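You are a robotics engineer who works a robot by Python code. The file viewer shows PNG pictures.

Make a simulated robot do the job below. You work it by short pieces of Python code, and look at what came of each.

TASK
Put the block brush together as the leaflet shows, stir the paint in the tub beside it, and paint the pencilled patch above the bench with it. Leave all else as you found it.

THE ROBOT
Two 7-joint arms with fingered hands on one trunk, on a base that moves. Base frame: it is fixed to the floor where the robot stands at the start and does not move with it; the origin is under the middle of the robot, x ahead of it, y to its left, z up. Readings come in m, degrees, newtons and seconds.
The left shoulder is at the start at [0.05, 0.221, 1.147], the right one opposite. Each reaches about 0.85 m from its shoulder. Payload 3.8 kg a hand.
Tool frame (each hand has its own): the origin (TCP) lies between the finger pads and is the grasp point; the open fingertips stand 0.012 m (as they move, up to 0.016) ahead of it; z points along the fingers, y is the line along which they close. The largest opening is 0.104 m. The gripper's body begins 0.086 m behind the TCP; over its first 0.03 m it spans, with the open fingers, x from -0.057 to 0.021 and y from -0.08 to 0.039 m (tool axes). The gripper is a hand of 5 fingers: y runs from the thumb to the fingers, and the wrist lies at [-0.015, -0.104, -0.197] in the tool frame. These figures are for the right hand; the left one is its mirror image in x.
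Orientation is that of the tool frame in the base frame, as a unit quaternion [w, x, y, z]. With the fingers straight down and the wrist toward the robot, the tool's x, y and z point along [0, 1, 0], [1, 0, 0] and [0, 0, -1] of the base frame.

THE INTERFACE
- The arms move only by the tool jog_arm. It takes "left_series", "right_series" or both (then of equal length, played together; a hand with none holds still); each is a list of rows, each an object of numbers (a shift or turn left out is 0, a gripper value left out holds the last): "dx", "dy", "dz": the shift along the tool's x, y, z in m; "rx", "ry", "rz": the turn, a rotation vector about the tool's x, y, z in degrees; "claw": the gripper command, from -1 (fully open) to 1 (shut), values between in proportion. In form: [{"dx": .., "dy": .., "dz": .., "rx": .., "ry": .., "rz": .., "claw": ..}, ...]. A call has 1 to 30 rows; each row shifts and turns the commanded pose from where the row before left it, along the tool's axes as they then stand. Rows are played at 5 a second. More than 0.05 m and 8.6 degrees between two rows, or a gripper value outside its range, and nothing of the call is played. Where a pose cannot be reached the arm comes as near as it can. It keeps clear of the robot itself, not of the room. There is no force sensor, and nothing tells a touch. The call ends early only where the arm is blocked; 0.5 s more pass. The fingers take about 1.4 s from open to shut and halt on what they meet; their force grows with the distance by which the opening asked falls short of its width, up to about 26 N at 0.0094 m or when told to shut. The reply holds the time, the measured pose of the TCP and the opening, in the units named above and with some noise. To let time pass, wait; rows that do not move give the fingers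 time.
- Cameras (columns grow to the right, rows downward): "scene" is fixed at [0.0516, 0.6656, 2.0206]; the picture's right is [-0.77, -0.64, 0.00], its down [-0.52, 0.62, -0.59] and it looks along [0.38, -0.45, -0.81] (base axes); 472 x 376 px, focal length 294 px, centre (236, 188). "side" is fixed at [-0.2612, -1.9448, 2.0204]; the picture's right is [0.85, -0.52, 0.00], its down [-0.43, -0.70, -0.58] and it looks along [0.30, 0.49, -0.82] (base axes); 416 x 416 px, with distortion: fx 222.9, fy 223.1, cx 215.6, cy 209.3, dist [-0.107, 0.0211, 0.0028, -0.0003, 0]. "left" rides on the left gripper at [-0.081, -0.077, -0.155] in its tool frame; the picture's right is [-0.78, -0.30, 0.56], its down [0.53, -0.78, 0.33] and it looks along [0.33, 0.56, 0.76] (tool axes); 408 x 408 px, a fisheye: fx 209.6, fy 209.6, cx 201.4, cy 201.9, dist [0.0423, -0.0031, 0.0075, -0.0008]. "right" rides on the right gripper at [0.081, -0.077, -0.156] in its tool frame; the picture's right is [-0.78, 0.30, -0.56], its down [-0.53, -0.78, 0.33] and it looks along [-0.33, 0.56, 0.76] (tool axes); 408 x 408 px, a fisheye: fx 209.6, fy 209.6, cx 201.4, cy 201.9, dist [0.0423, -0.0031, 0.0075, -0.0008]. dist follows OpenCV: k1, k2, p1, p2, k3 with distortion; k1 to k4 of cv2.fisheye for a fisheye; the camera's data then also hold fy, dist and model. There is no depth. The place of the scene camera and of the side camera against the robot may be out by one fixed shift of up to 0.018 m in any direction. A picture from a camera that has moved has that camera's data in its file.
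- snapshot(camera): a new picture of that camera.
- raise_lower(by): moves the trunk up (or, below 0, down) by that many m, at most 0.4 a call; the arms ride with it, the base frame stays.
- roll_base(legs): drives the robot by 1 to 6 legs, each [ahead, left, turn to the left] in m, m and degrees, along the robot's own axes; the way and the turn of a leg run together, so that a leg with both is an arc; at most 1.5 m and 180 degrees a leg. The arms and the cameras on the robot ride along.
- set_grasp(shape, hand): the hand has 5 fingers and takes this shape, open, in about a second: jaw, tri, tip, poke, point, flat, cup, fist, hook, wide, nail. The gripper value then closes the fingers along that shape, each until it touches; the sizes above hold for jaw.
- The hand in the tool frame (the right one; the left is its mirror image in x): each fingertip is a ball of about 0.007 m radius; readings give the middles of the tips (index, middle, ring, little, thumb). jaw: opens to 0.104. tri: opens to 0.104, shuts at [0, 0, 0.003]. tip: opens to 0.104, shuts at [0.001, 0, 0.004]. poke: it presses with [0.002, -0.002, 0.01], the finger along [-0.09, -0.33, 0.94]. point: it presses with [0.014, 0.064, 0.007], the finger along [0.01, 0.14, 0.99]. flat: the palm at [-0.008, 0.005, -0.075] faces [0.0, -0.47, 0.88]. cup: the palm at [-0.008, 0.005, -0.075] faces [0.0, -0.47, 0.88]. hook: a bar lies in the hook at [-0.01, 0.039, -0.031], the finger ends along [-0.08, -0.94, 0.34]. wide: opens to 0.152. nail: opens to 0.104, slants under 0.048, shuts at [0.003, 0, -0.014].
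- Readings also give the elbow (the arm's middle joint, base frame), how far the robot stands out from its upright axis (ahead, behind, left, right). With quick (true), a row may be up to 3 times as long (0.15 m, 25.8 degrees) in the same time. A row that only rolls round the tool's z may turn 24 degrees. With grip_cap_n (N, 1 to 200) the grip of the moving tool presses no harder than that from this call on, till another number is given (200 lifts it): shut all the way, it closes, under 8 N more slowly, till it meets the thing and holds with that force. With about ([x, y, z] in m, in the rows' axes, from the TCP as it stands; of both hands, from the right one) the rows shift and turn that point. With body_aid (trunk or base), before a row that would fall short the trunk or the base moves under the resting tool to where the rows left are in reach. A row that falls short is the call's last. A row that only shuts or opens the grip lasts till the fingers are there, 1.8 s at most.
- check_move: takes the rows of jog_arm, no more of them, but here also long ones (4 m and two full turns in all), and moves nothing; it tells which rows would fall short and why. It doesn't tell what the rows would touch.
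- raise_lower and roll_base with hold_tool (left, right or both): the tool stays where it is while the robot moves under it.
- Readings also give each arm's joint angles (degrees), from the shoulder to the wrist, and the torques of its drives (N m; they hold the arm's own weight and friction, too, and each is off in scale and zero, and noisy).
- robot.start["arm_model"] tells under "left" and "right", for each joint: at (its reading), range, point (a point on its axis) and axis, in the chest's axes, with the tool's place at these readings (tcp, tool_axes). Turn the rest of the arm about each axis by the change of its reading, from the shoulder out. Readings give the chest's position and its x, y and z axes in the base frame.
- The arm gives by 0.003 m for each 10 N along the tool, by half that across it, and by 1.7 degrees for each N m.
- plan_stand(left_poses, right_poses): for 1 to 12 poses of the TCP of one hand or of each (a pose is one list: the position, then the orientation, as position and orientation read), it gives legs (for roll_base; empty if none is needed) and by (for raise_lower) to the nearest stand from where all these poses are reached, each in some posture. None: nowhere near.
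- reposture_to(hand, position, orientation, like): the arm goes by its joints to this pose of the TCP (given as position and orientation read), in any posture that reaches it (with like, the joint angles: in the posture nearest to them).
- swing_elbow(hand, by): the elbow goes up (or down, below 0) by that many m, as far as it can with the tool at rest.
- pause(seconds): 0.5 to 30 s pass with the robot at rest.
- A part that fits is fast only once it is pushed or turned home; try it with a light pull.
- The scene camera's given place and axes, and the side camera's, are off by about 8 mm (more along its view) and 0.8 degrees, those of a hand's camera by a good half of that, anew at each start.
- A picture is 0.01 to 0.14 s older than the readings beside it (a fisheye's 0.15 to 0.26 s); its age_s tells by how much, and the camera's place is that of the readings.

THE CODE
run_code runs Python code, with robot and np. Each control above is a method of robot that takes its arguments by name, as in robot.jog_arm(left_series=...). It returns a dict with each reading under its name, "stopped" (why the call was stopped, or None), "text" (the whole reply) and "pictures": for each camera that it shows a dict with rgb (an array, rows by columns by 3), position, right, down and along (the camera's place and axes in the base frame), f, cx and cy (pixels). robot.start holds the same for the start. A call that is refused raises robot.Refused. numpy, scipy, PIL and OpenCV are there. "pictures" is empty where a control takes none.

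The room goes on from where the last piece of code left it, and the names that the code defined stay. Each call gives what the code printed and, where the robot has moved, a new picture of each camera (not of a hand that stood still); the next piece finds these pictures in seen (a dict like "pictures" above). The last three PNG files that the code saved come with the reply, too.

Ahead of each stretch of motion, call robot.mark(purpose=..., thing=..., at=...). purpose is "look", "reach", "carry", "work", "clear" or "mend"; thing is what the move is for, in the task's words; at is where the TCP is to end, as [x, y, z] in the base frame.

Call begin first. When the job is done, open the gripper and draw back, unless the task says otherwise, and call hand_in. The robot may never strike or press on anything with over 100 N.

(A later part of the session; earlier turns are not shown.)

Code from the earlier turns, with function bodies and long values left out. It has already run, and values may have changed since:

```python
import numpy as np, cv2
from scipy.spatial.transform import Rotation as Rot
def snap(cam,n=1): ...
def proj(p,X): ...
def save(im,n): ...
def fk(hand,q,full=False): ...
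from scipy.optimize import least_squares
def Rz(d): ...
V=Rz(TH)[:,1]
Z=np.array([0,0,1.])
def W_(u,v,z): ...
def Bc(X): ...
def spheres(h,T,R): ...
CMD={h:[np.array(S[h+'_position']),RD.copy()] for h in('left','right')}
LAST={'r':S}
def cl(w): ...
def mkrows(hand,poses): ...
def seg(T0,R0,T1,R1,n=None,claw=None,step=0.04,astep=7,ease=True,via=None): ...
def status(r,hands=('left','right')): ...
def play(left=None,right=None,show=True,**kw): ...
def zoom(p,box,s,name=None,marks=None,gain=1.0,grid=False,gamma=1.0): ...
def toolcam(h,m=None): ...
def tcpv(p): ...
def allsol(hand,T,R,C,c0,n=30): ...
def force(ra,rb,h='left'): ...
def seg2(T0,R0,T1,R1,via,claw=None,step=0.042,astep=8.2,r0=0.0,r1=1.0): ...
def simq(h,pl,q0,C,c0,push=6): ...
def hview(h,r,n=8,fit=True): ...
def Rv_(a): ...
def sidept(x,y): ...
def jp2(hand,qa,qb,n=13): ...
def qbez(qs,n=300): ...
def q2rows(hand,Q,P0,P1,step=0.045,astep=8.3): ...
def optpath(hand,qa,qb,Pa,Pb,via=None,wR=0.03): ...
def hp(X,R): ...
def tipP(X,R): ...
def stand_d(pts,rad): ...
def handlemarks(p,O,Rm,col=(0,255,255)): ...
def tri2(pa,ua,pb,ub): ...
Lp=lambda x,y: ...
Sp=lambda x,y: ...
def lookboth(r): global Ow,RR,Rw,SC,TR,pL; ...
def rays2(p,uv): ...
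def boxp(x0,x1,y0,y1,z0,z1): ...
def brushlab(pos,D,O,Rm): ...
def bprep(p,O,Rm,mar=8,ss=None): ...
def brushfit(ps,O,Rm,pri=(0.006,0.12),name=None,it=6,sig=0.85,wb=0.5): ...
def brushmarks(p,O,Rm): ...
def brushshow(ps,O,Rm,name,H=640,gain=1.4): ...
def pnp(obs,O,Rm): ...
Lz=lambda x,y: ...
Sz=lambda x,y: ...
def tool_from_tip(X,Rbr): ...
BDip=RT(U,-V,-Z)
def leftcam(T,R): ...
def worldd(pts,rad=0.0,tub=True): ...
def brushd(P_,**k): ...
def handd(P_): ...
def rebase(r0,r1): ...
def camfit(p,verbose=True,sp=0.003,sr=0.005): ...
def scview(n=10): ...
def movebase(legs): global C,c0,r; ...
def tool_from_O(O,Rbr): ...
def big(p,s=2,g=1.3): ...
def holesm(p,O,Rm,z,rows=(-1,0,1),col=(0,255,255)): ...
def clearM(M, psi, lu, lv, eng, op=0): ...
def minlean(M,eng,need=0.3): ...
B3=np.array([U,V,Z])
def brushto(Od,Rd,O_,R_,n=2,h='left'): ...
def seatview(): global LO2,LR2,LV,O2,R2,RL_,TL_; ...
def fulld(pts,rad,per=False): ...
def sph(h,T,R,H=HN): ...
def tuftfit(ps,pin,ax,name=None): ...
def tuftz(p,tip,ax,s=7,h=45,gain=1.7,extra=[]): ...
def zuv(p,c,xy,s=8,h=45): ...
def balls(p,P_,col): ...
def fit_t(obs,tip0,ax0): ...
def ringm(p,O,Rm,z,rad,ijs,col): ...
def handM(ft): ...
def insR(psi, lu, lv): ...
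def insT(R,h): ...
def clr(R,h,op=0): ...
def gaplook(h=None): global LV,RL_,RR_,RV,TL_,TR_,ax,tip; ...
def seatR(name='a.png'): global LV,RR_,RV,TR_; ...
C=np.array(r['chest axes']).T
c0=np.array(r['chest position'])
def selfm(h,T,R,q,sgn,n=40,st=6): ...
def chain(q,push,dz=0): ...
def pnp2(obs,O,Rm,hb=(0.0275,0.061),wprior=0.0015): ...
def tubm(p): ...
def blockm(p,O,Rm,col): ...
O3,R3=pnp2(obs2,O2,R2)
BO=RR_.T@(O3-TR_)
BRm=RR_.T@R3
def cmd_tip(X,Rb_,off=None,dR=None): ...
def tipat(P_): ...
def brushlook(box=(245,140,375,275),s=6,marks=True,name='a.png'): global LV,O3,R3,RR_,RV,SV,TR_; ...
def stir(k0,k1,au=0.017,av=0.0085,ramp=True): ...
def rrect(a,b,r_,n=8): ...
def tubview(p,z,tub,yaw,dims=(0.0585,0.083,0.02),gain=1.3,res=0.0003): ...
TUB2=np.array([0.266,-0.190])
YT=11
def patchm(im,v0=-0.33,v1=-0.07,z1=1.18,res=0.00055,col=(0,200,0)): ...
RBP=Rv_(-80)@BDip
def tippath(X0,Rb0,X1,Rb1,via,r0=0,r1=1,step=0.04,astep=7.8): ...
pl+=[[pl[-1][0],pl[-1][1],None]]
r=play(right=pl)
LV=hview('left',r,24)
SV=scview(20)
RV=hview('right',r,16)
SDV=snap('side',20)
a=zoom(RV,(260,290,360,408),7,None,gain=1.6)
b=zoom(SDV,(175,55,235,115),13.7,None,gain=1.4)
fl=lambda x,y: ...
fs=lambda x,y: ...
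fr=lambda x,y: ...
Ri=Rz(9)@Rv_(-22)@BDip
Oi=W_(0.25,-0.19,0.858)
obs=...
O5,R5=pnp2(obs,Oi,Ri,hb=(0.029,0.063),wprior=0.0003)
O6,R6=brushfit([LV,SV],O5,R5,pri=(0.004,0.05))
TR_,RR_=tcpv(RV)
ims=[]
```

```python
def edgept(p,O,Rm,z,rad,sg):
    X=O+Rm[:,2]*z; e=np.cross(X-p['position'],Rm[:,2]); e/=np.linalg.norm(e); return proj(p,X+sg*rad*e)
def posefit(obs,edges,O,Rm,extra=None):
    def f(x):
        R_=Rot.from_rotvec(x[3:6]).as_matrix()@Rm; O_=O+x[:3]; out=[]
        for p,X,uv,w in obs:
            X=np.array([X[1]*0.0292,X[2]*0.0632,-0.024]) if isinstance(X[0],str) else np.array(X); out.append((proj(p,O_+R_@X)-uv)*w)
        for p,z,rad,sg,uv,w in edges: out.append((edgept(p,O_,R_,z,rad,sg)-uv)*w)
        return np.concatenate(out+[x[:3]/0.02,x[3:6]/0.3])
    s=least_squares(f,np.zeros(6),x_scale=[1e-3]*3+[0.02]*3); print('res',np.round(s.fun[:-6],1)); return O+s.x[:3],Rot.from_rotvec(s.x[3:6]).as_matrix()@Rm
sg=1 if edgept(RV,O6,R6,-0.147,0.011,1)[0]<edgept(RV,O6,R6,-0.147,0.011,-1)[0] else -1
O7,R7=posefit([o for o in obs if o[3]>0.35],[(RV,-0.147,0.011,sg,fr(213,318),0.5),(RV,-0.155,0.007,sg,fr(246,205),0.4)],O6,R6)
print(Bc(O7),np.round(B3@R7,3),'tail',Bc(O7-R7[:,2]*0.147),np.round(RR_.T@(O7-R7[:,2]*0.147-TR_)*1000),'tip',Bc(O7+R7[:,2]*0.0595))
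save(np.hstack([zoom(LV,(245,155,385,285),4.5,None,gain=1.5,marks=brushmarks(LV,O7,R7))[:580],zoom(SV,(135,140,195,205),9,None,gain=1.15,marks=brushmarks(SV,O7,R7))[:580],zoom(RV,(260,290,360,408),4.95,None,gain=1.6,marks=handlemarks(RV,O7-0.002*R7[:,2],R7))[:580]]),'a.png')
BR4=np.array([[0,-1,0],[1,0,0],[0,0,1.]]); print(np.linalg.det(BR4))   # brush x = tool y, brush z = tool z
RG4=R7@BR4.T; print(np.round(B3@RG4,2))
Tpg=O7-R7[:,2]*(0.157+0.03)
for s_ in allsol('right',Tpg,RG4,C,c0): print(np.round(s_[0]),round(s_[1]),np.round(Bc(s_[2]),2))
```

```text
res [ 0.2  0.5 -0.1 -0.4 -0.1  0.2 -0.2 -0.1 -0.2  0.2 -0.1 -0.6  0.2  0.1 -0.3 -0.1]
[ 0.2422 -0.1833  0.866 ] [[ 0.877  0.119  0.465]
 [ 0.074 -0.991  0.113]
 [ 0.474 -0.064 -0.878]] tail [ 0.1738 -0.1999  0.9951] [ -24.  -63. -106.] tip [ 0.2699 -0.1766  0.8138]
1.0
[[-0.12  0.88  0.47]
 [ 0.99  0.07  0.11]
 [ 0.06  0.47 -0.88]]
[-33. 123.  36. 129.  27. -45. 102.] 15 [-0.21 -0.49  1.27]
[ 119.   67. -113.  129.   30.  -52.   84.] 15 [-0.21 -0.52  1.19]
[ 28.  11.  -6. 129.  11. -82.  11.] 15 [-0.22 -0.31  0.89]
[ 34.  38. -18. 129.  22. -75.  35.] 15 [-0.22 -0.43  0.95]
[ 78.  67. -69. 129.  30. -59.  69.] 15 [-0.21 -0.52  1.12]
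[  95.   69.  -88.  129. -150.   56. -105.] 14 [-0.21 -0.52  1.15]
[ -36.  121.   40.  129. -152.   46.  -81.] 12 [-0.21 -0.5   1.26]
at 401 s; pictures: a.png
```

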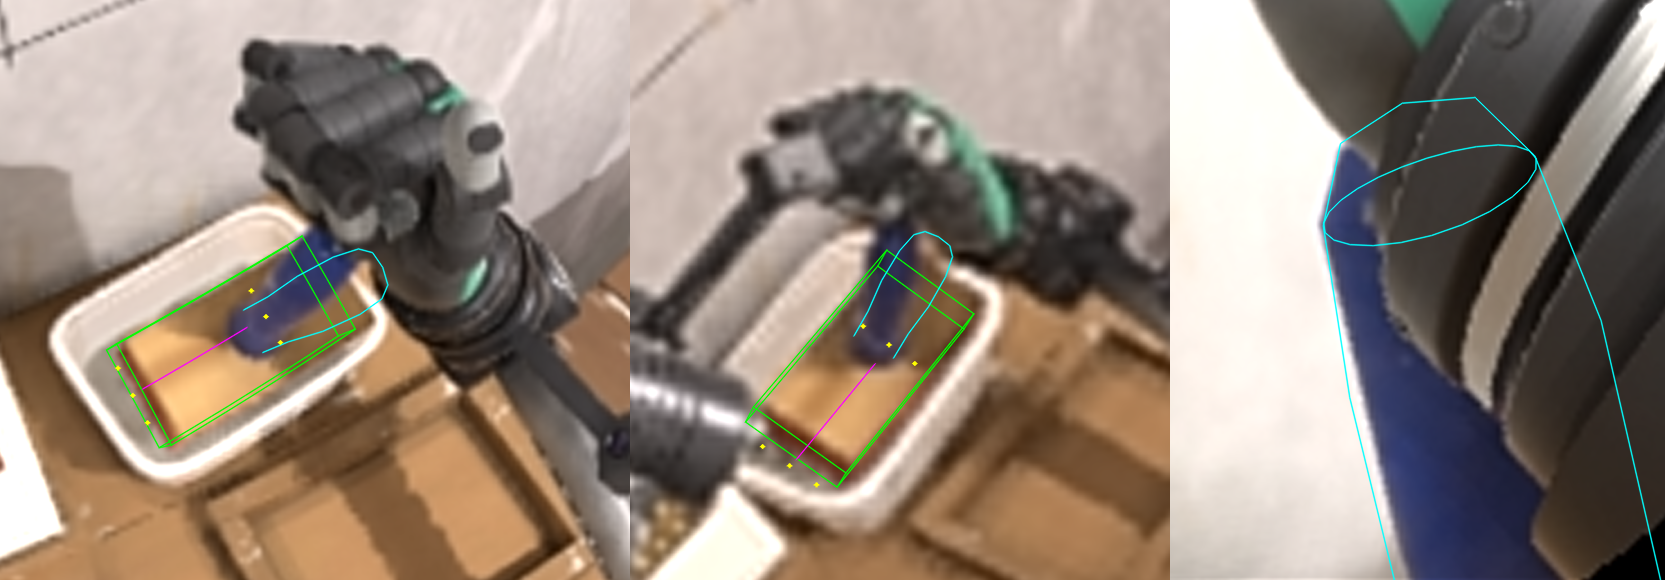

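```python
O8=W_(0.243,-0.187,0.864); R8=Rz(6)@Rv_(-22)@BDip; RG4=R8@BR4.T
Tpg=O8-R8[:,2]*(0.157+0.035); T,R=CMD['right']; T1=T+0.035*Z-0.022*V
pl=[[T+0.008*Z-0.012*V,R,None],[T1,R,None]]+seg2(T1,R,Tpg,RG4,[W_(0.17,-0.17,1.15),Tpg-R8[:,2]*0.05],r1=0.9); pl+=[[Tpg,RG4,None]]
HF=np.array([[-15,-104,-197,45],[-15,-71,-153,36],[-17,-30,-120,36],[-17,10,-80,36],[-17,20,-40,30],[50,48,-42,10],[81,-77,-156,20]])/1000
hpts=O8+np.array([[0,0,-z] for z in np.arange(0.03,0.15,0.01)])@R8.T; cL,rL=spheres('left',*CMD['left'])
o0=simq('right',pl,r['right_joint angles'],C,c0,push=0); o3=simq('right',pl,r['right_joint angles'],C,c0,push=3)
for P_,a,b in zip(pl,o0,o3):
    cR,rR=sph('right',P_[0],P_[1],HF)
    print(np.round(Bc(P_[0]),3),np.round(a[0]).astype(int),np.round(b[0]).astype(int),'handle',round((np.linalg.norm(hpts[:,None]-cR[None],axis=2)-rR[None]).min()-0.0135,3),worldd(cR,rR),round((np.linalg.norm(cR[:,None]-cL[None],axis=2)-rR[:,None]-rL[None]).min(),3))
BO4=np.array([0,0.002,0.079]); 
def t4(X,Rb_): R_=Rb_@BR4.T; return [X-R_@(BO4+BR4[:,2]*0.0595),R_,None]
ex=[t4(O8+R8[:,2]*0.0595,R8),t4(W_(0.275,-0.19,0.88),R8),t4(W_(0.355,-0.165,1.012),RBP),t4(W_(0.365,-0.165,1.127),RBP),t4(W_(0.365,-0.245,1.127),RBP),t4(W_(0.365,-0.245,1.012),RBP),t4(W_(0.275,-0.19,0.88),R8)]
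print(len(pl),robot.check_move(right_series=mkrows('right',pl+ex))['text'][:400])
q=o0[-1][0]; Pp=pl[-1]
for P_ in ex:
    o=simq('right',seg(Pp[0],Pp[1],P_[0],P_[1]),q,C,c0,push=0.5); q=o[-1][0]; Pp=P_; cR,rR=spheres('right',P_[0],P_[1]); print(np.round(Bc(P_[0]),3),np.round(q).astype(int),round(min(a[2] for a in o)),worldd(*sph('right',P_[0],P_[1])),round((np.linalg.norm(cR[:,None]-cL[None],axis=2)-rR[:,None]-rL[None]).min(),3),np.round(Bc(C@fk('right',q,True)[2][3]+c0),2))
```

```text
[ 0.158 -0.132  1.098] [ 39   0   6  68 139 -81 -75] [ 39  -1   8  68 137 -81 -74] handle 0.015 (0.054, 'tub') 0.137
[ 0.158 -0.142  1.125] [ 40   1   6  72 139 -78 -72] [ 40  -1   9  72 136 -79 -70] handle 0.034 (0.08, 'tub') 0.14
[ 0.161 -0.148  1.129] [ 36   4   6  81 135 -69 -68] [ 36   1   9  81 130 -72 -65] handle 0.059 (0.112, 'tub') 0.146
[ 0.162 -0.156  1.131] [ 33   8   5  88 130 -62 -63] [ 33   4   9  88 124 -65 -60] handle 0.081 (0.132, 'leaf') 0.153
[ 0.163 -0.163  1.129] [ 30  13   4  95 125 -55 -57] [ 30   8   9  95 118 -59 -54] handle 0.098 (0.139, 'leaf') 0.16
[ 0.163 -0.17   1.124] [ 27  19   3 101 119 -48 -50] [ 28  12   8 101 112 -53 -47] handle 0.108 (0.145, 'leaf') 0.166
[ 0.163 -0.175  1.118] [ 25  25   1 107 113 -41 -42] [ 25  17   6 107 104 -48 -38] handle 0.106 (0.148, 'leaf') 0.17
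[ 0.162 -0.179  1.111] [ 24  34  -2 112 104 -33 -30] [ 24  23   4 112  94 -43 -27] handle 0.104 (0.15, 'leaf') 0.163
[ 0.162 -0.183  1.104] [ 24  44  -6 117  91 -27 -12] [ 23  30   2 117  82 -40 -14] handle 0.101 (0.151, 'leaf') 0.155
[ 0.162 -0.186  1.096] [ 26  52 -10 120  72 -26  11] [ 24  34  -1 120  69 -41   1] handle 0.097 (0.151, 'leaf') 0.147
[ 0.162 -0.188  1.089] [ 29  52 -12 123  57 -35  24] [ 26  36  -3 123  56 -47  12] handle 0.092 (0.144, 'leaf') 0.139
[ 0.163 -0.19   1.081] [ 32  51 -14 125  48 -46  31] [ 29  37  -6 125  47 -55  20] handle 0.087 (0.131, 'leaf') 0.132
[ 0.164 -0.192  1.073] [ 38  49 -18 126  41 -57  36] [ 34  37 -10 126  39 -64  26] handle 0.081 (0.118, 'leaf') 0.126
[ 0.165 -0.193  1.066] [ 44  47 -23 126  36 -67  38] [ 39  37 -15 126  33 -73  30] handle 0.075 (0.104, 'leaf') 0.123
[ 0.167 -0.194  1.058] [ 50  44 -28 124  32 -78  40] [ 45  36 -21 124  28 -82  32] handle 0.068 (0.092, 'leaf') 0.121
[ 0.171 -0.195  1.042] [ 52  42 -32 122  28 -81  40] [ 47  35 -25 122  24 -85  34] handle 0.052 (0.083, 'leaf') 0.104
[ 0.171 -0.195  1.042] [ 52  42 -32 122  28 -81  40] [ 47  35 -25 122  24 -84  34] handle 0.052 (0.083, 'leaf') 0.104
17 every row is in reach
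right fingertips at the last pose, as now bent (base frame): [[0.864, 0.22, 1.068], [0.868, 0.202, 1.068], [0.87, 0.185, 1.065], [0.878, 0.171, 1.058], [0.912, 0.265, 1.068]]
[ 0.212 -0.19   0.936] [ 44  40 -38 111  18 -65  42] 24 (0.09, 'tub') 0.113 [-0.19 -0.43  0.98]
[ 0.222 -0.196  1.008] [ 53  39 -35 111  25 -73  38] 32 (0.112, 'wall') 0.091 [-0.16 -0.43  1.  ]
[ 0.218 -0.165  1.034] [ 21  24 -31 109 -84 -36  98] 24 (0.012, 'stand') 0.14 [-0.26 -0.36  0.89]
[ 0.228 -0.165  1.149] [ 33  23 -28 116 -53 -37  69] 28 (0.103, 'leaf') 0.056 [-0.21 -0.36  0.92]
[ 0.228 -0.245  1.149] [ 28  33 -18 118 -47 -31  74] 26 (0.146, 'wall') 0.131 [-0.23 -0.41  0.93]
[ 0.228 -0.245  1.034] [ 14  19 -12 109 -95 -18 109] 27 (0.074, 'stand') 0.188 [-0.29 -0.35  0.88]
[ 0.222 -0.196  1.008] [ 52  38 -35 111  25 -73  37] 25 (0.112, 'wall') 0.091 [-0.16 -0.43  1.  ]
at 401 s; pictures: scene, side
```

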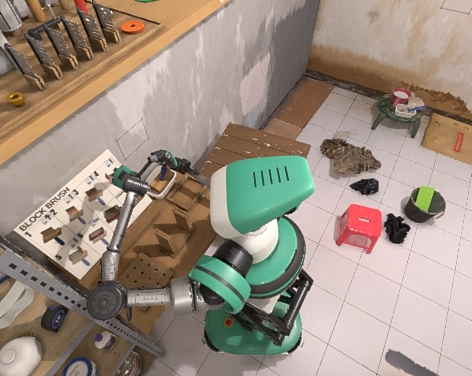

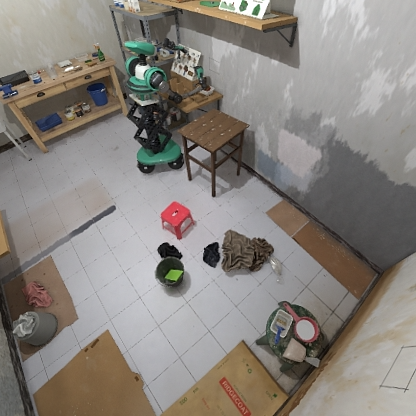

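```python
robot.mark(purpose='mend',thing='brush that slipped into the tub',at=Tpg.tolist())
r=play(right=pl)
r=robot.set_grasp(shape='tri',hand='right'); LAST['r']=r; status(r,['right'])
LV=hview('left',r,20); SV=scview(20); RV=hview('right',r,20); TR_,RR_=tcpv(RV)
O9,R9=brushfit([LV,SV,RV],O8,R8,pri=(0.008,0.1),it=8); print(Bc(O9),np.round(B3@R9,3))
brushshow([LV,RV],O9,R9,'a.png',H=800); save(np.hstack([big(LV),big(RV)]),'b.png')
```

```text
t 405.1 stopped None chest [0.2641, 0.2805, 1.1521] base [0.2521, 0.2808, 9.0]
right B [ 0.1741 -0.1945  1.0423] err mm [ 2.6 -0.   0.3] deg [-0.03 -0.03 -0.16] w 0.0 q [53.5, 42.5, -32.2, 121.8, 29.2, -81.5, 40.6]
t 406.0 stopped None chest [0.2643, 0.2807, 1.1521] base [0.2521, 0.2809, 9.0]
right B [ 0.1743 -0.1944  1.0421] err mm [2.8 0.2 0.1] deg [ 0.22 -0.08 -0.11] w 0.0937 q [53.5, 42.6, -32.2, 121.8, 29.3, -81.4, 40.6]
left feats 24 med 0.14 shift [-1.2  2.5 -1.4] [-0.06  0.02 -0.16]
right feats 19 med 0.14 shift [-0.2  2.6 -0.9] [-0.19 -0.04 -0.15]
brushfit it 7 moved [ 3.3 -3.9  0.9] [-2.6 -6.1  1.2] sd [0.4 0.3 0.5] [0.2 0.2 0.4]
[ 0.2457 -0.1914  0.8649] [[ 0.879  0.122  0.461]
 [ 0.141 -0.99  -0.007]
 [ 0.456  0.072 -0.887]]
at 406 s; pictures: scene, right, side, a.png, b.png
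```

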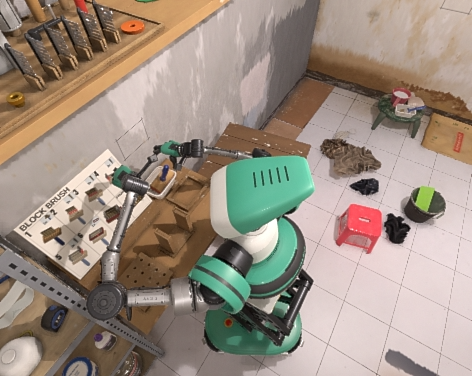

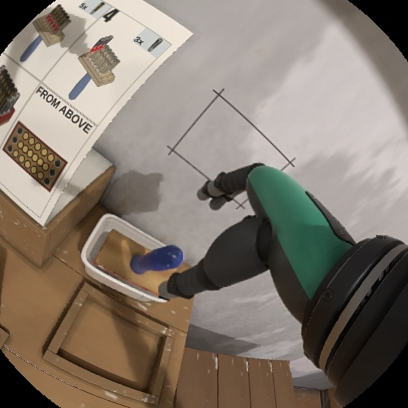

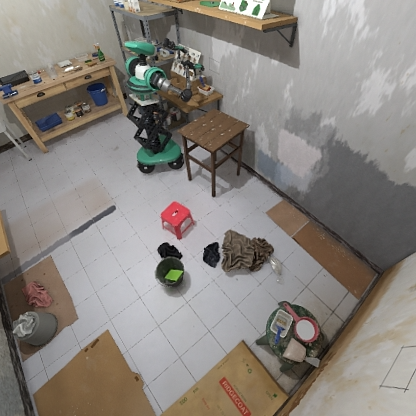

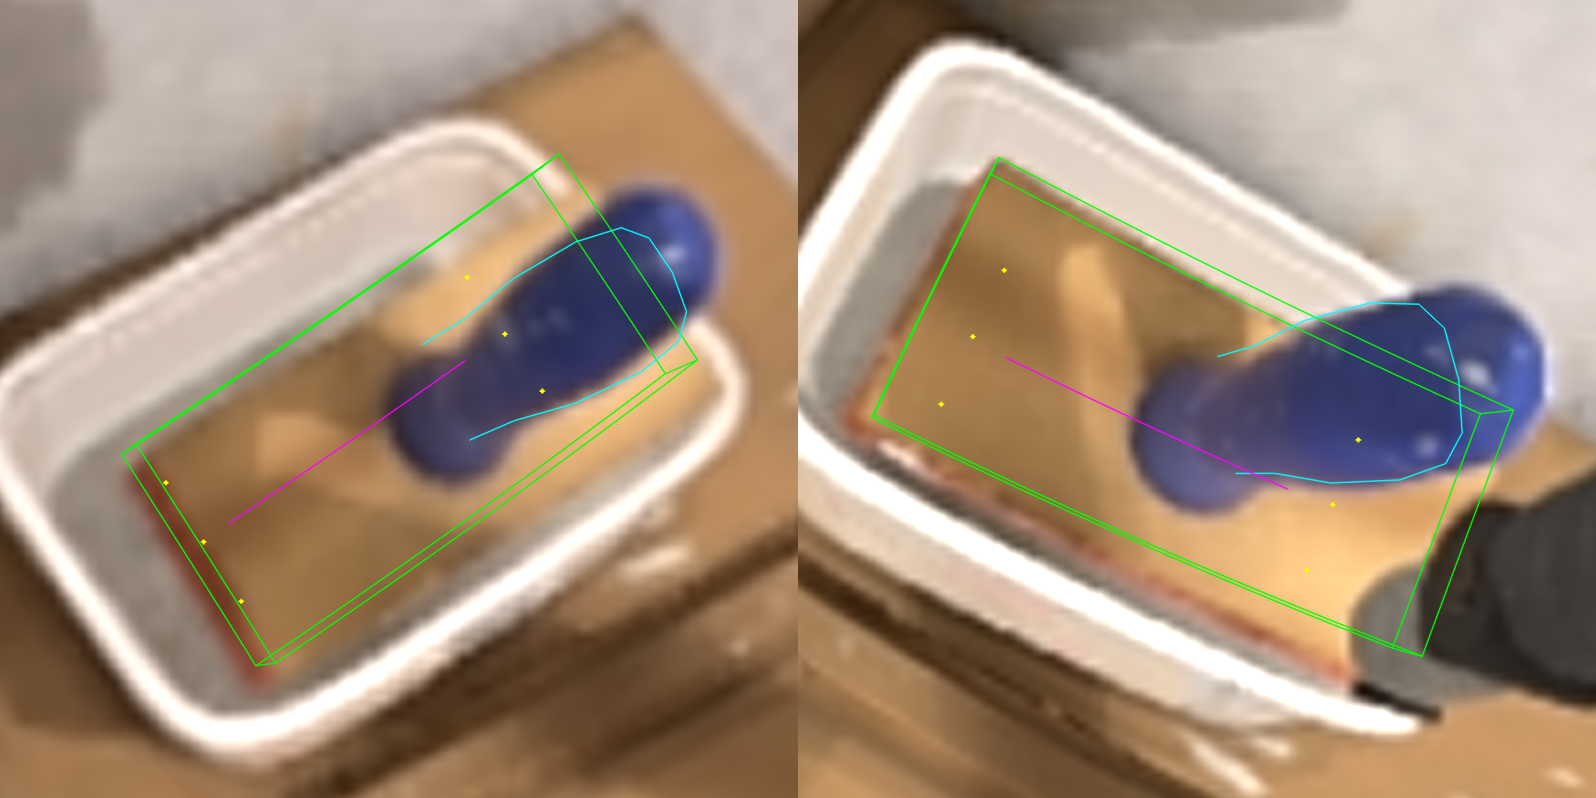

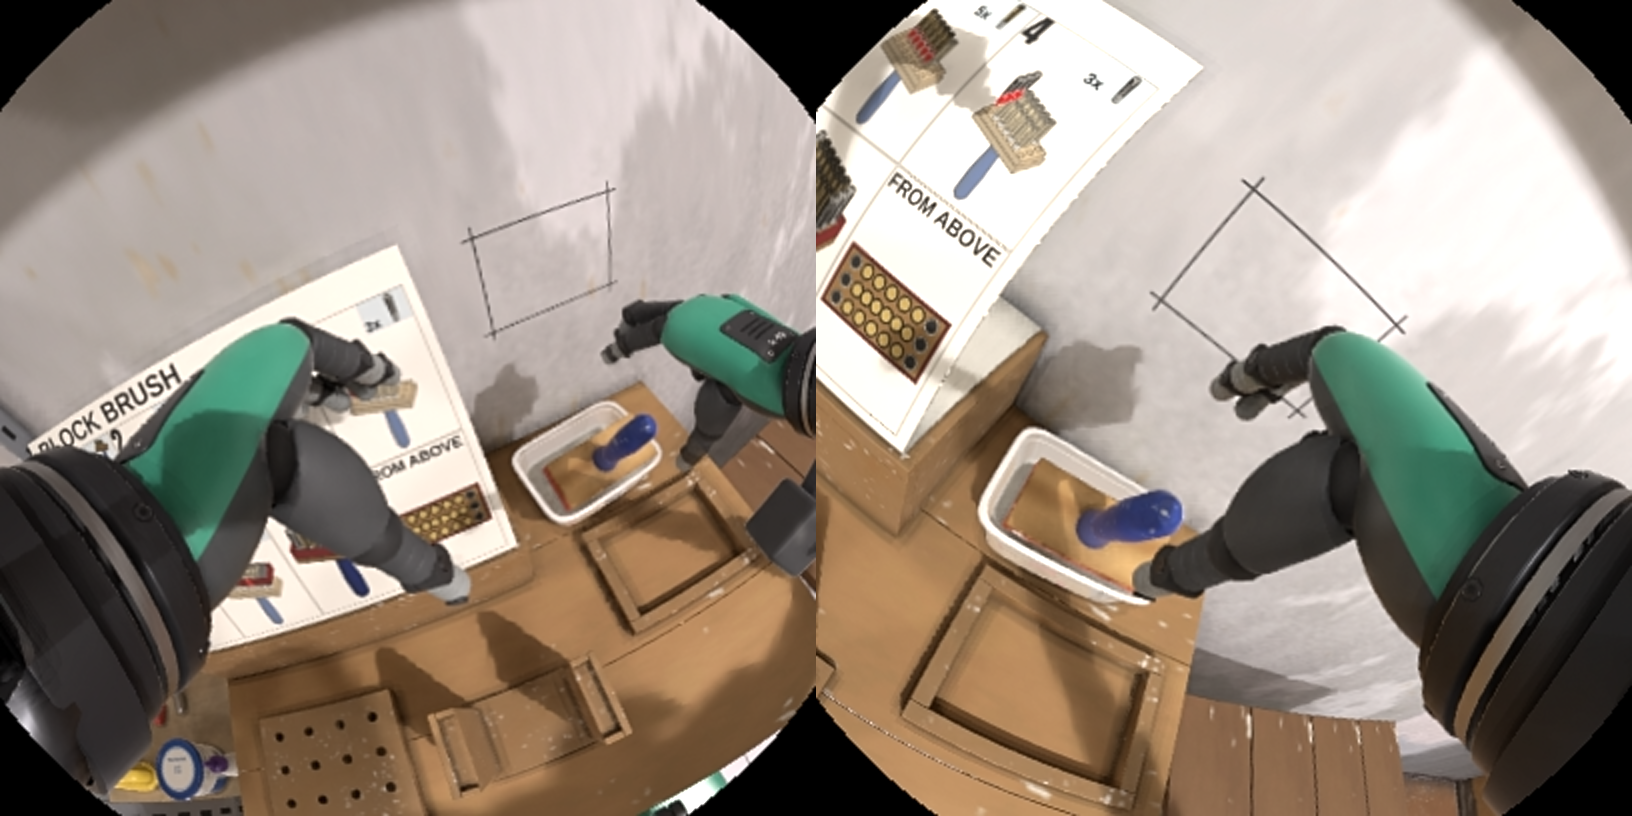

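```python
a=zoom(LV,(262,195,338,265),11,None,gain=1.6); b=zoom(RV,(88,222,192,304),9.39,None,gain=1.6)
save(np.hstack([a[:768],b[:768]]),'a.png'); print(a.shape,Bc(LV['position']),Bc(RV['position']))
```

```text
(770, 836, 3) [ 0.0105 -0.0167  1.3131] [ 0.0346 -0.1282  1.159 ]
at 406 s; pictures: a.png
```

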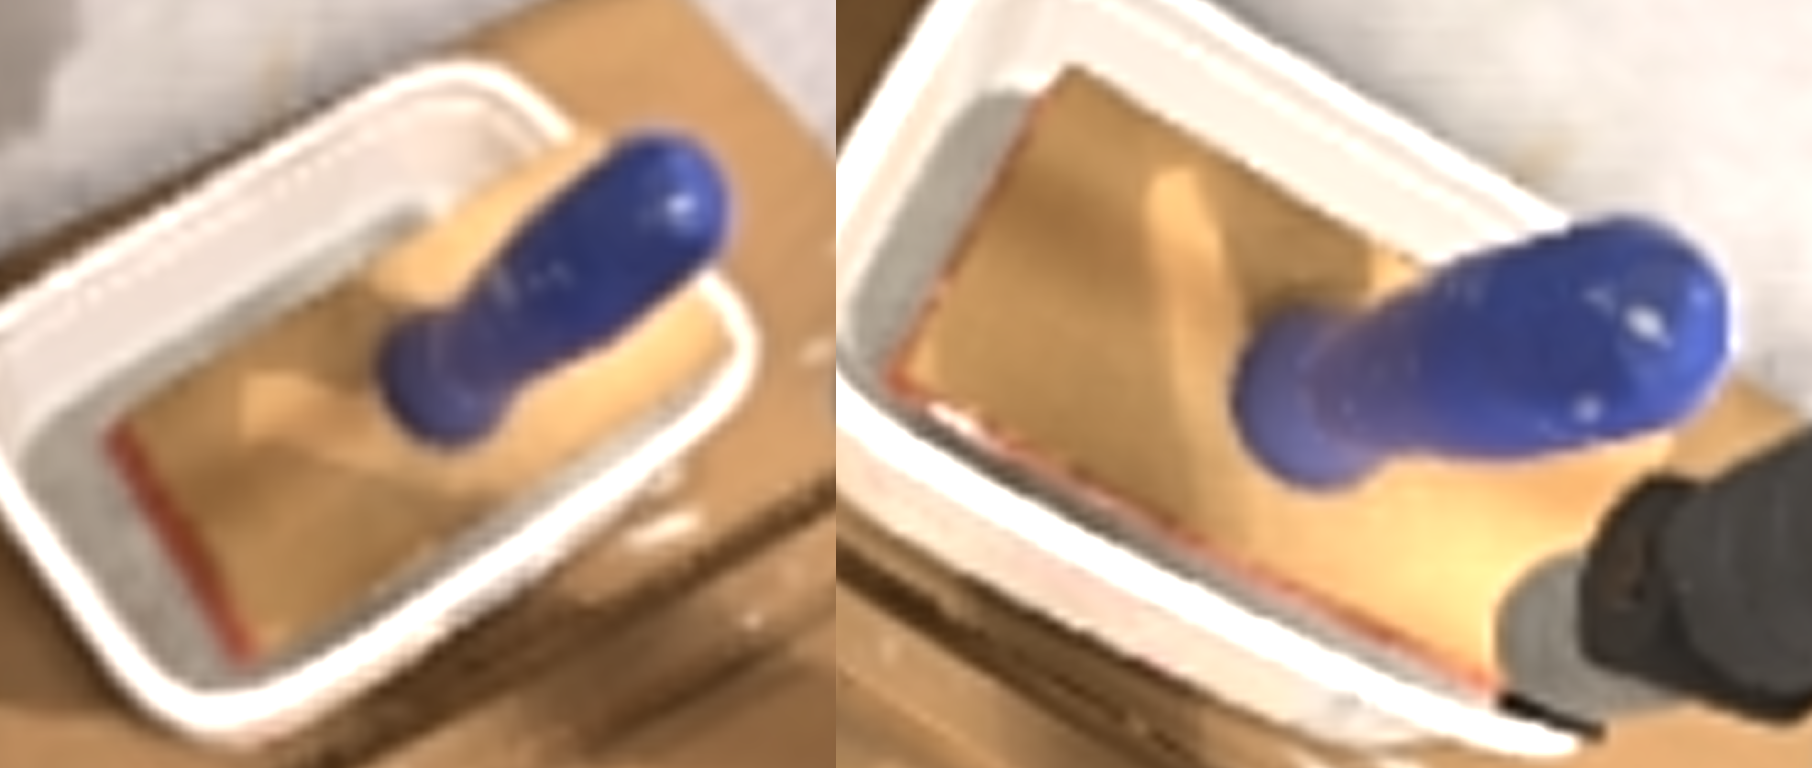

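```python
def camat(h,T,R):
    tc_=toolcam(h); cam=dict(tc_); cam['position']=T+R@tc_['position']
    for k in('right','down','along'): cam[k]=R@tc_[k]
    return cam
RRo=R3@BRm.T; TRo=O3-RRo@BO; RVo=camat('right',TRo,RRo)
fl=lambda x,y: np.array([262,195])+(np.array([x,y])+0.5)/11-0.5
fq=lambda x,y: np.array([88,222])+(np.array([x,y])+0.5)/9.39-0.5
obs=[(LV,('c',1,-1),fl(128,420),1),(LV,('c',-1,-1),fl(268,652),1),(LV,('c',1,1),fl(597,132),0.4),(LV,('c',-1,1),fl(735,335),0.4),(LV,(0,0,-0.025),fl(447,380),1),(LV,(0,0,-0.144),fl(661,199),1),
     (RV,('c',1,-1),fq(237,65),1),(RV,('c',-1,-1),fq(72,372),1),(RV,(0,0,-0.025),fq(484,398),1),(RV,(0,0,-0.144),fq(790,318),1)]
O9,R9=posefit(obs,[(RVo,-0.147,0.011,sg,fr(213,318),0.15)],O8,R8)
print(Bc(O9),np.round(B3@R9,3),'tail',Bc(O9-R9[:,2]*0.147),'tip',Bc(O9+R9[:,2]*0.0595),'front row tip',Bc(O9+R9@[-0.018,0,0.051]))
O9b,R9b=posefit(obs,[],O8,R8); print(Bc(O9b),np.round(B3@R9b,3),'tail',Bc(O9b-R9b[:,2]*0.147))
print('tail in right',np.round(RR_.T@(O9-R9[:,2]*0.147-TR_)*1000,1),np.round(RR_.T@R9,3))
brushshow([LV,RV],O9,R9,'a.png',H=800)
```

```text
res [ 0.2 -0.9  0.6 -0.1 -0.2 -0.2  0.1  0.4 -0.1 -0.1 -0.6  0.4 -0.3 -0.  -0.4  0.   0.  -0.   0.3  0.1  0.1  0. ]
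[ 0.2386 -0.1891  0.8608] [[ 0.92   0.104  0.379]
 [ 0.097 -0.995  0.037]
 [ 0.38   0.003 -0.925]] tail [ 0.183  -0.1945  0.9967] tip [ 0.2611 -0.1869  0.8057] front row tip [ 0.2413 -0.189   0.8067]
res [ 0.2 -0.9  0.6 -0.1 -0.2 -0.2  0.   0.4 -0.1 -0.1 -0.6  0.4 -0.3  0.  -0.4  0.  -0.  -0.   0.3  0.1]
[ 0.2387 -0.1891  0.8605] [[ 0.92   0.104  0.378]
 [ 0.097 -0.995  0.037]
 [ 0.38   0.003 -0.925]] tail [ 0.1832 -0.1946  0.9965]
tail in right [-2.7 -7.5 44.3] [[ 0.005 -1.    -0.001]
 [ 1.     0.005  0.006]
 [-0.006 -0.001  1.   ]]
at 406 s; pictures: a.png
```

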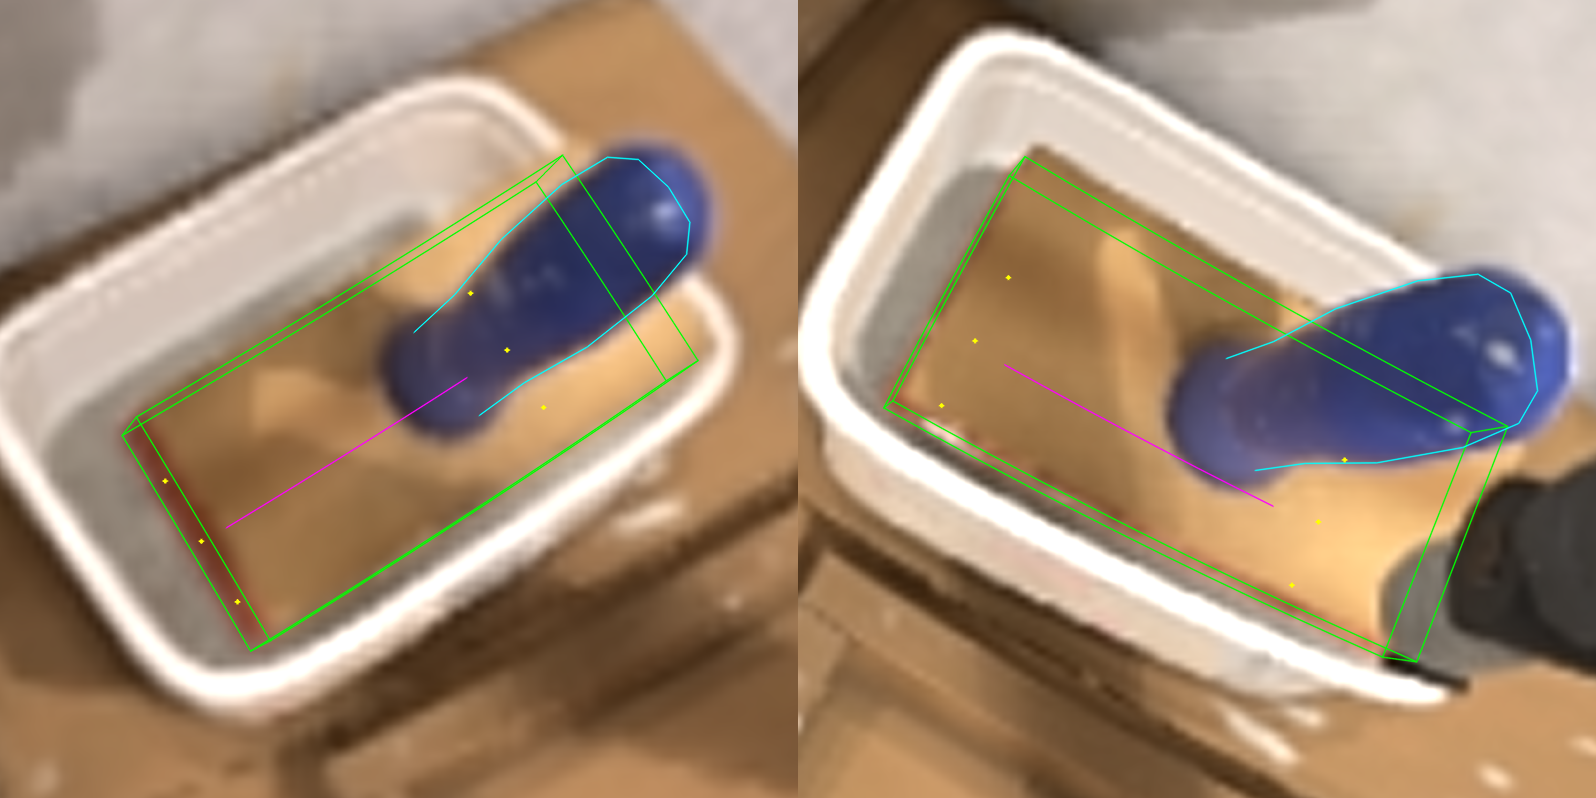

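```python
T,R=CMD['right']; d0=np.array([-0.0025,-0.0075,0])
pl=[[T+R@(d0*0.8+[0,0,0.02]),R,cl(0.05)]]+[[T+R@(d0+[0,0,z]),R,None] for z in(0.05,0.08,0.1,0.106,0.106)]
robot.mark(purpose='mend',thing='handle of the brush in the tub',at=pl[-1][0].tolist())
r0=r; r=play(right=pl); print('force',force(r0,r,'right'),np.round(np.array(r['right_fingertips'])*1000,1))
LV=hview('left',r,16); RV=hview('right',r,16); TR_,RR_=tcpv(RV); tR=TR_+np.array(r['right_fingertips'])@RR_.T
print('tail centre in right',np.round(RR_.T@(O9-R9[:,2]*0.145-TR_)*1000,1),'O',np.round(RR_.T@(O9-TR_)*1000,1))
a=zoom(LV,(255,165,375,275),7,None,gain=1.7,marks=brushmarks(LV,O9,R9)); b=zoom(RV,(95,150,275,315),4.67,None,gain=1.7,marks=brushmarks(RV,O9,R9))
save(np.hstack([a[:768],b[:768]]),'a.png')
```

```text
t 407.9 stopped None chest [0.2642, 0.2807, 1.1521] base [0.2521, 0.2808, 9.0]
right B [ 0.2071 -0.1922  0.9416] err mm [2.8 1.4 0.7] deg [ 0.3  -0.   -0.16] w 0.0502 q [44.1, 40.7, -36.6, 113.3, 19.2, -66.6, 41.5]
force [10.   2.9 -4. ] [[  8.2  32.4   3.6]
 [-10.   32.    3.5]
 [-24.2  -7.1 -54.9]
 [-35.8  -8.3 -60.7]
 [  0.4 -32.6   3.4]]
left feats 23 med 0.1 shift [-1.1  2.2 -1.5] [-0.04  0.01 -0.12]
right feats 13 med 0.31 shift [-0.1  1.1 -1.2] [-0.01  0.14  0.02]
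tail centre in right [ -0.7  -1.2 -59.5] O [-1.2 -0.2 85.5]
at 408 s; pictures: scene, right, side, a.png
```

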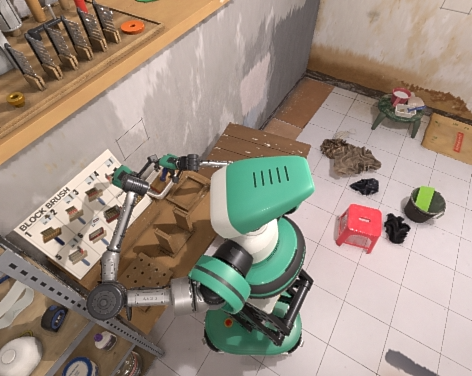

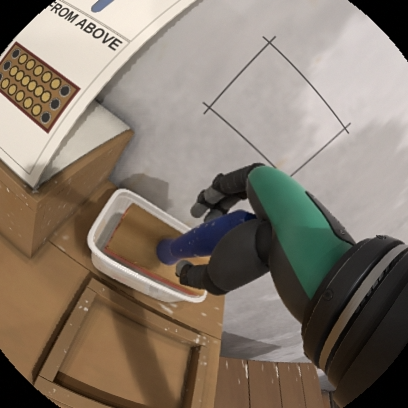

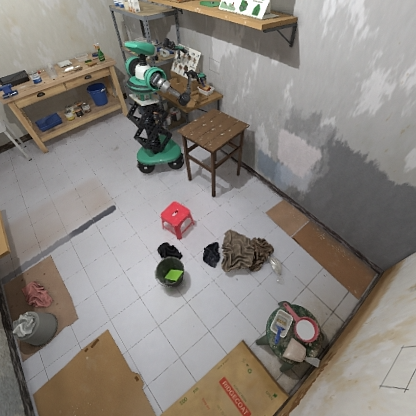

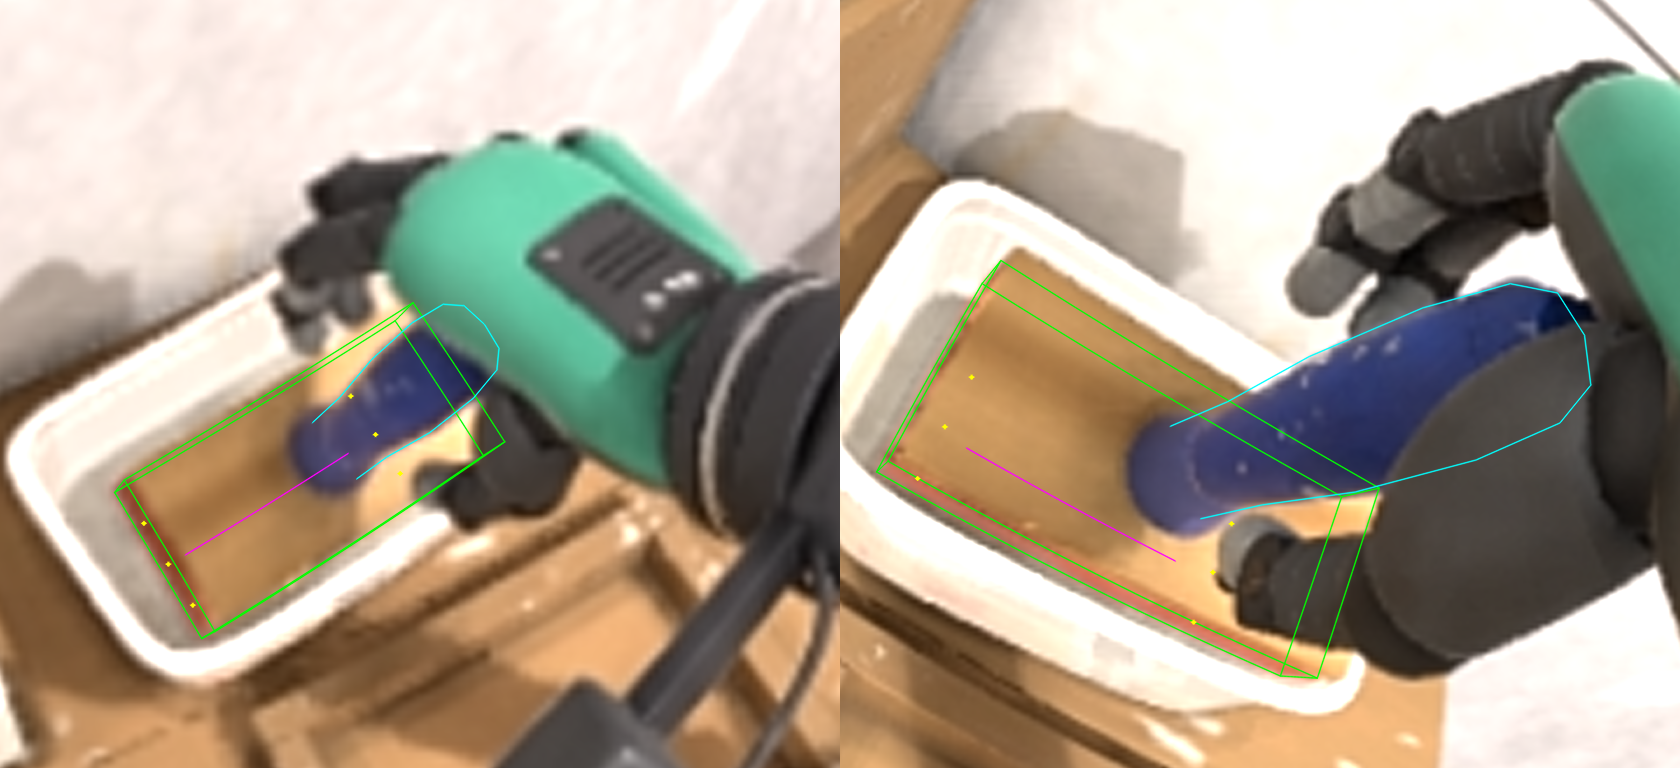

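```python
T,R=CMD['right']; T1=T+R@[-0.0005,-0.0006,0.0065]
pl=[[T1,R,cl(0.036)],[T1,R,None],[T1,R,1.0],[T1,R,None],[T1,R,None]]
r0=r; r=play(right=pl,grip_cap_n=200); print('force',force(r0,r,'right'),np.round(np.array(r['right_fingertips'])*1000,1))
LV=hview('left',r,16); RV=hview('right',r,16); TR_,RR_=tcpv(RV)
print('tail centre in right',np.round(RR_.T@(O9-R9[:,2]*0.145-TR_)*1000,1),'O',np.round(RR_.T@(O9-TR_)*1000,1))
a=zoom(LV,(255,165,375,275),7,None,gain=1.7,marks=brushmarks(LV,O9,R9)); b=zoom(RV,(95,150,275,315),4.67,None,gain=1.7,marks=brushmarks(RV,O9,R9))
save(np.hstack([a[:768],b[:768]]),'a.png')
```

```text
t 410.9 stopped None chest [0.2645, 0.2808, 1.152] base [0.2521, 0.2809, 9.0]
right B [ 0.209  -0.1919  0.9336] err mm [ 2.8  1.9 -1.1] deg [ 0.22 -0.08 -0.11] w 0.0124 q [43.6, 40.5, -36.9, 112.5, 18.5, -65.5, 41.6]
force [-0.8 -0.1 -0.9] [[ 11.2   7.    3.2]
 [-15.    9.7   3.2]
 [-24.8  -7.8 -62.5]
 [-36.3  -8.3 -67.7]
 [ -0.6 -18.1   2.3]]
left feats 24 med 0.11 shift [-1.2  2.1 -1.5] [-0.04 -0.   -0.13]
right feats 12 med 0.24 shift [-0.3  1.3  0.9] [-0.14  0.03  0.1 ]
tail centre in right [ -0.7  -0.8 -65.1] O [-1.9 -1.1 79.9]
at 413 s; pictures: scene, right, side, a.png
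```

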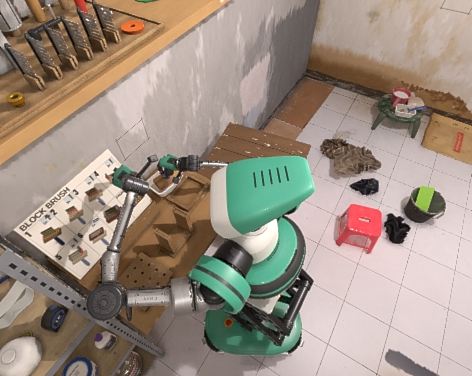

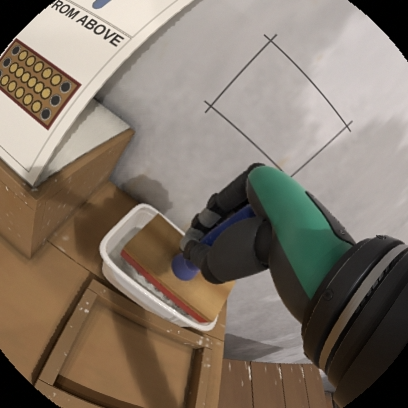

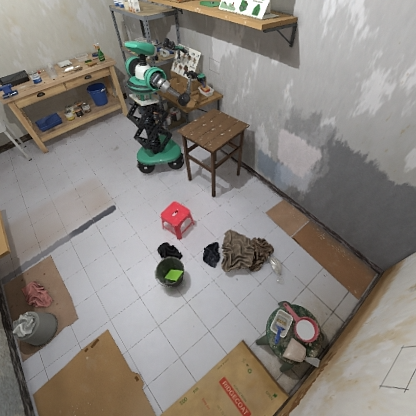

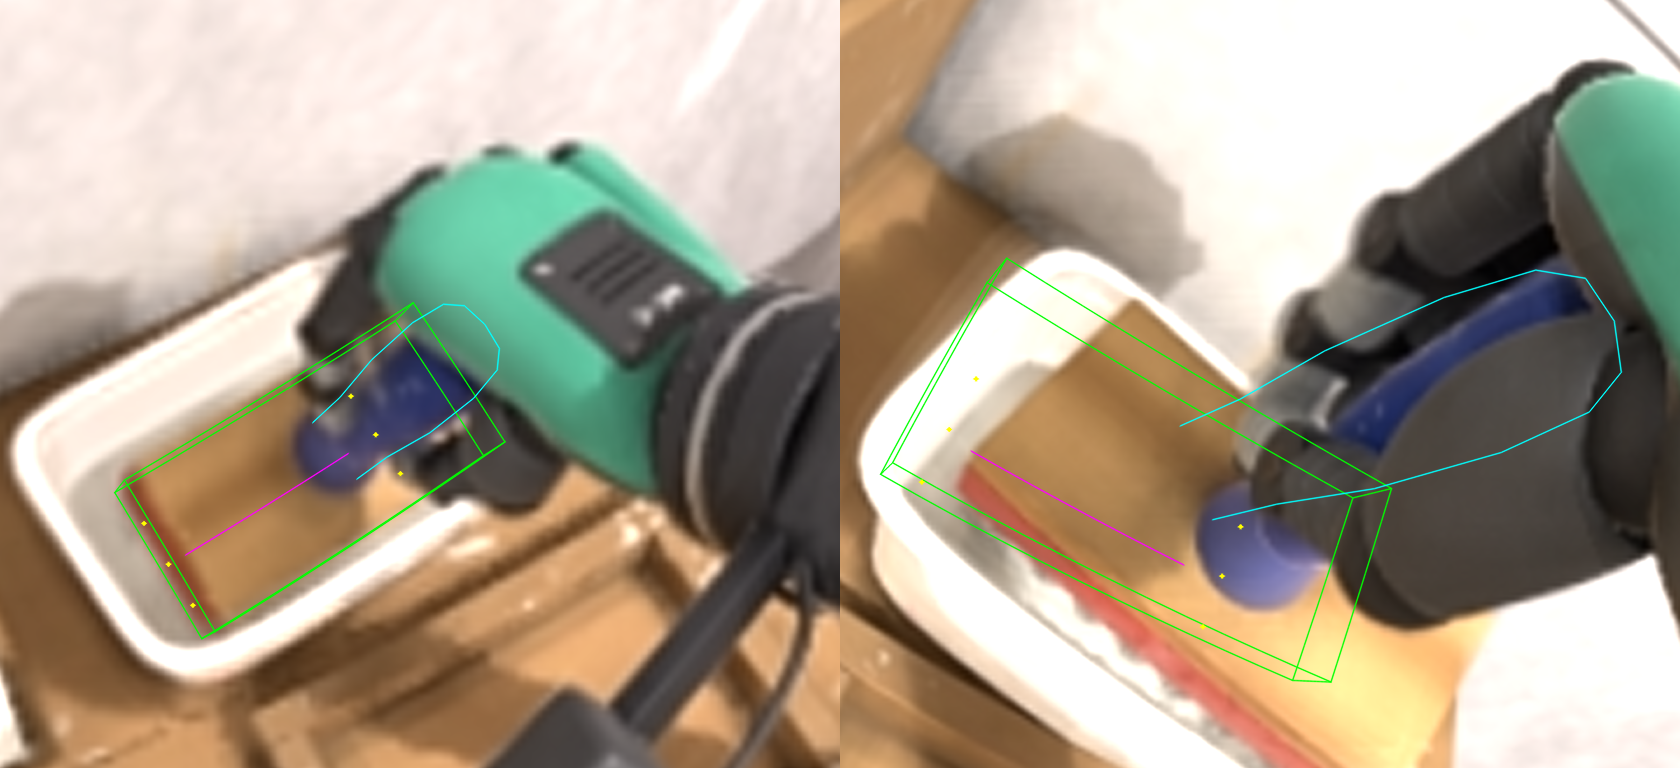

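```python
r=LAST['r']
s=robot.snapshot(camera='right'); print(s['text'])
r=LAST['r']
pR=hview('right',r,6); pL=hview('left',r,6); S=scview(6)
save(np.hstack([big(pR,2,1.4),big(pL,2,1.4)]),'a.png')
save(np.hstack([tubview(pL,0.857,TUB2,YT),tubview(pR,0.857,TUB2,YT),tubview(S,0.857,TUB2,YT,gain=1.0)]),'b.png')
```

```text
taken
right feats 12 med 0.19 shift [-0.6  0.4  0.8] [-0.11 -0.01  0.08]
left feats 23 med 0.11 shift [-1.5  2.  -1.5] [-0.01 -0.01 -0.12]
at 413 s; pictures: a.png
```

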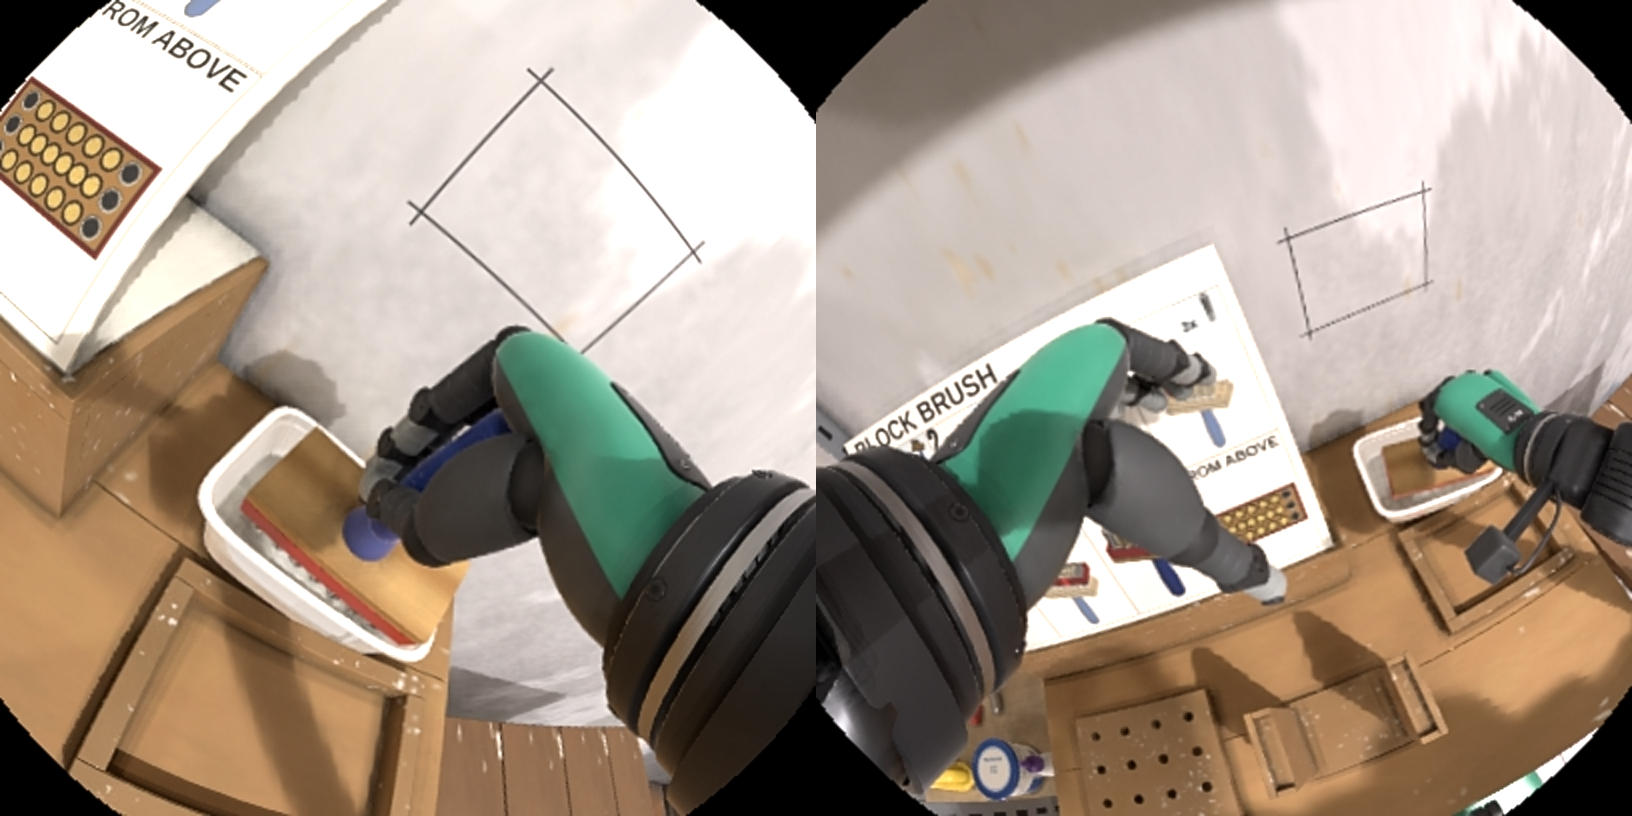

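```python
im=np.hstack([tubview(pL,0.857,TUB2,YT),tubview(pR,0.857,TUB2,YT),tubview(S,0.857,TUB2,YT,gain=1.0)]); print(im.shape)
save(im,'b2.png')
zoom(pR,(80,170,260,350),5,'c2.png',marks=brushmarks(pR,O9,R9),gain=1.4)
zoom(pL,(255,170,375,290),7,'d2.png',marks=brushmarks(pL,O9,R9),gain=1.4)
```

```text
(600, 2199, 3)
at 413 s; pictures: c2.png, d2.png
```

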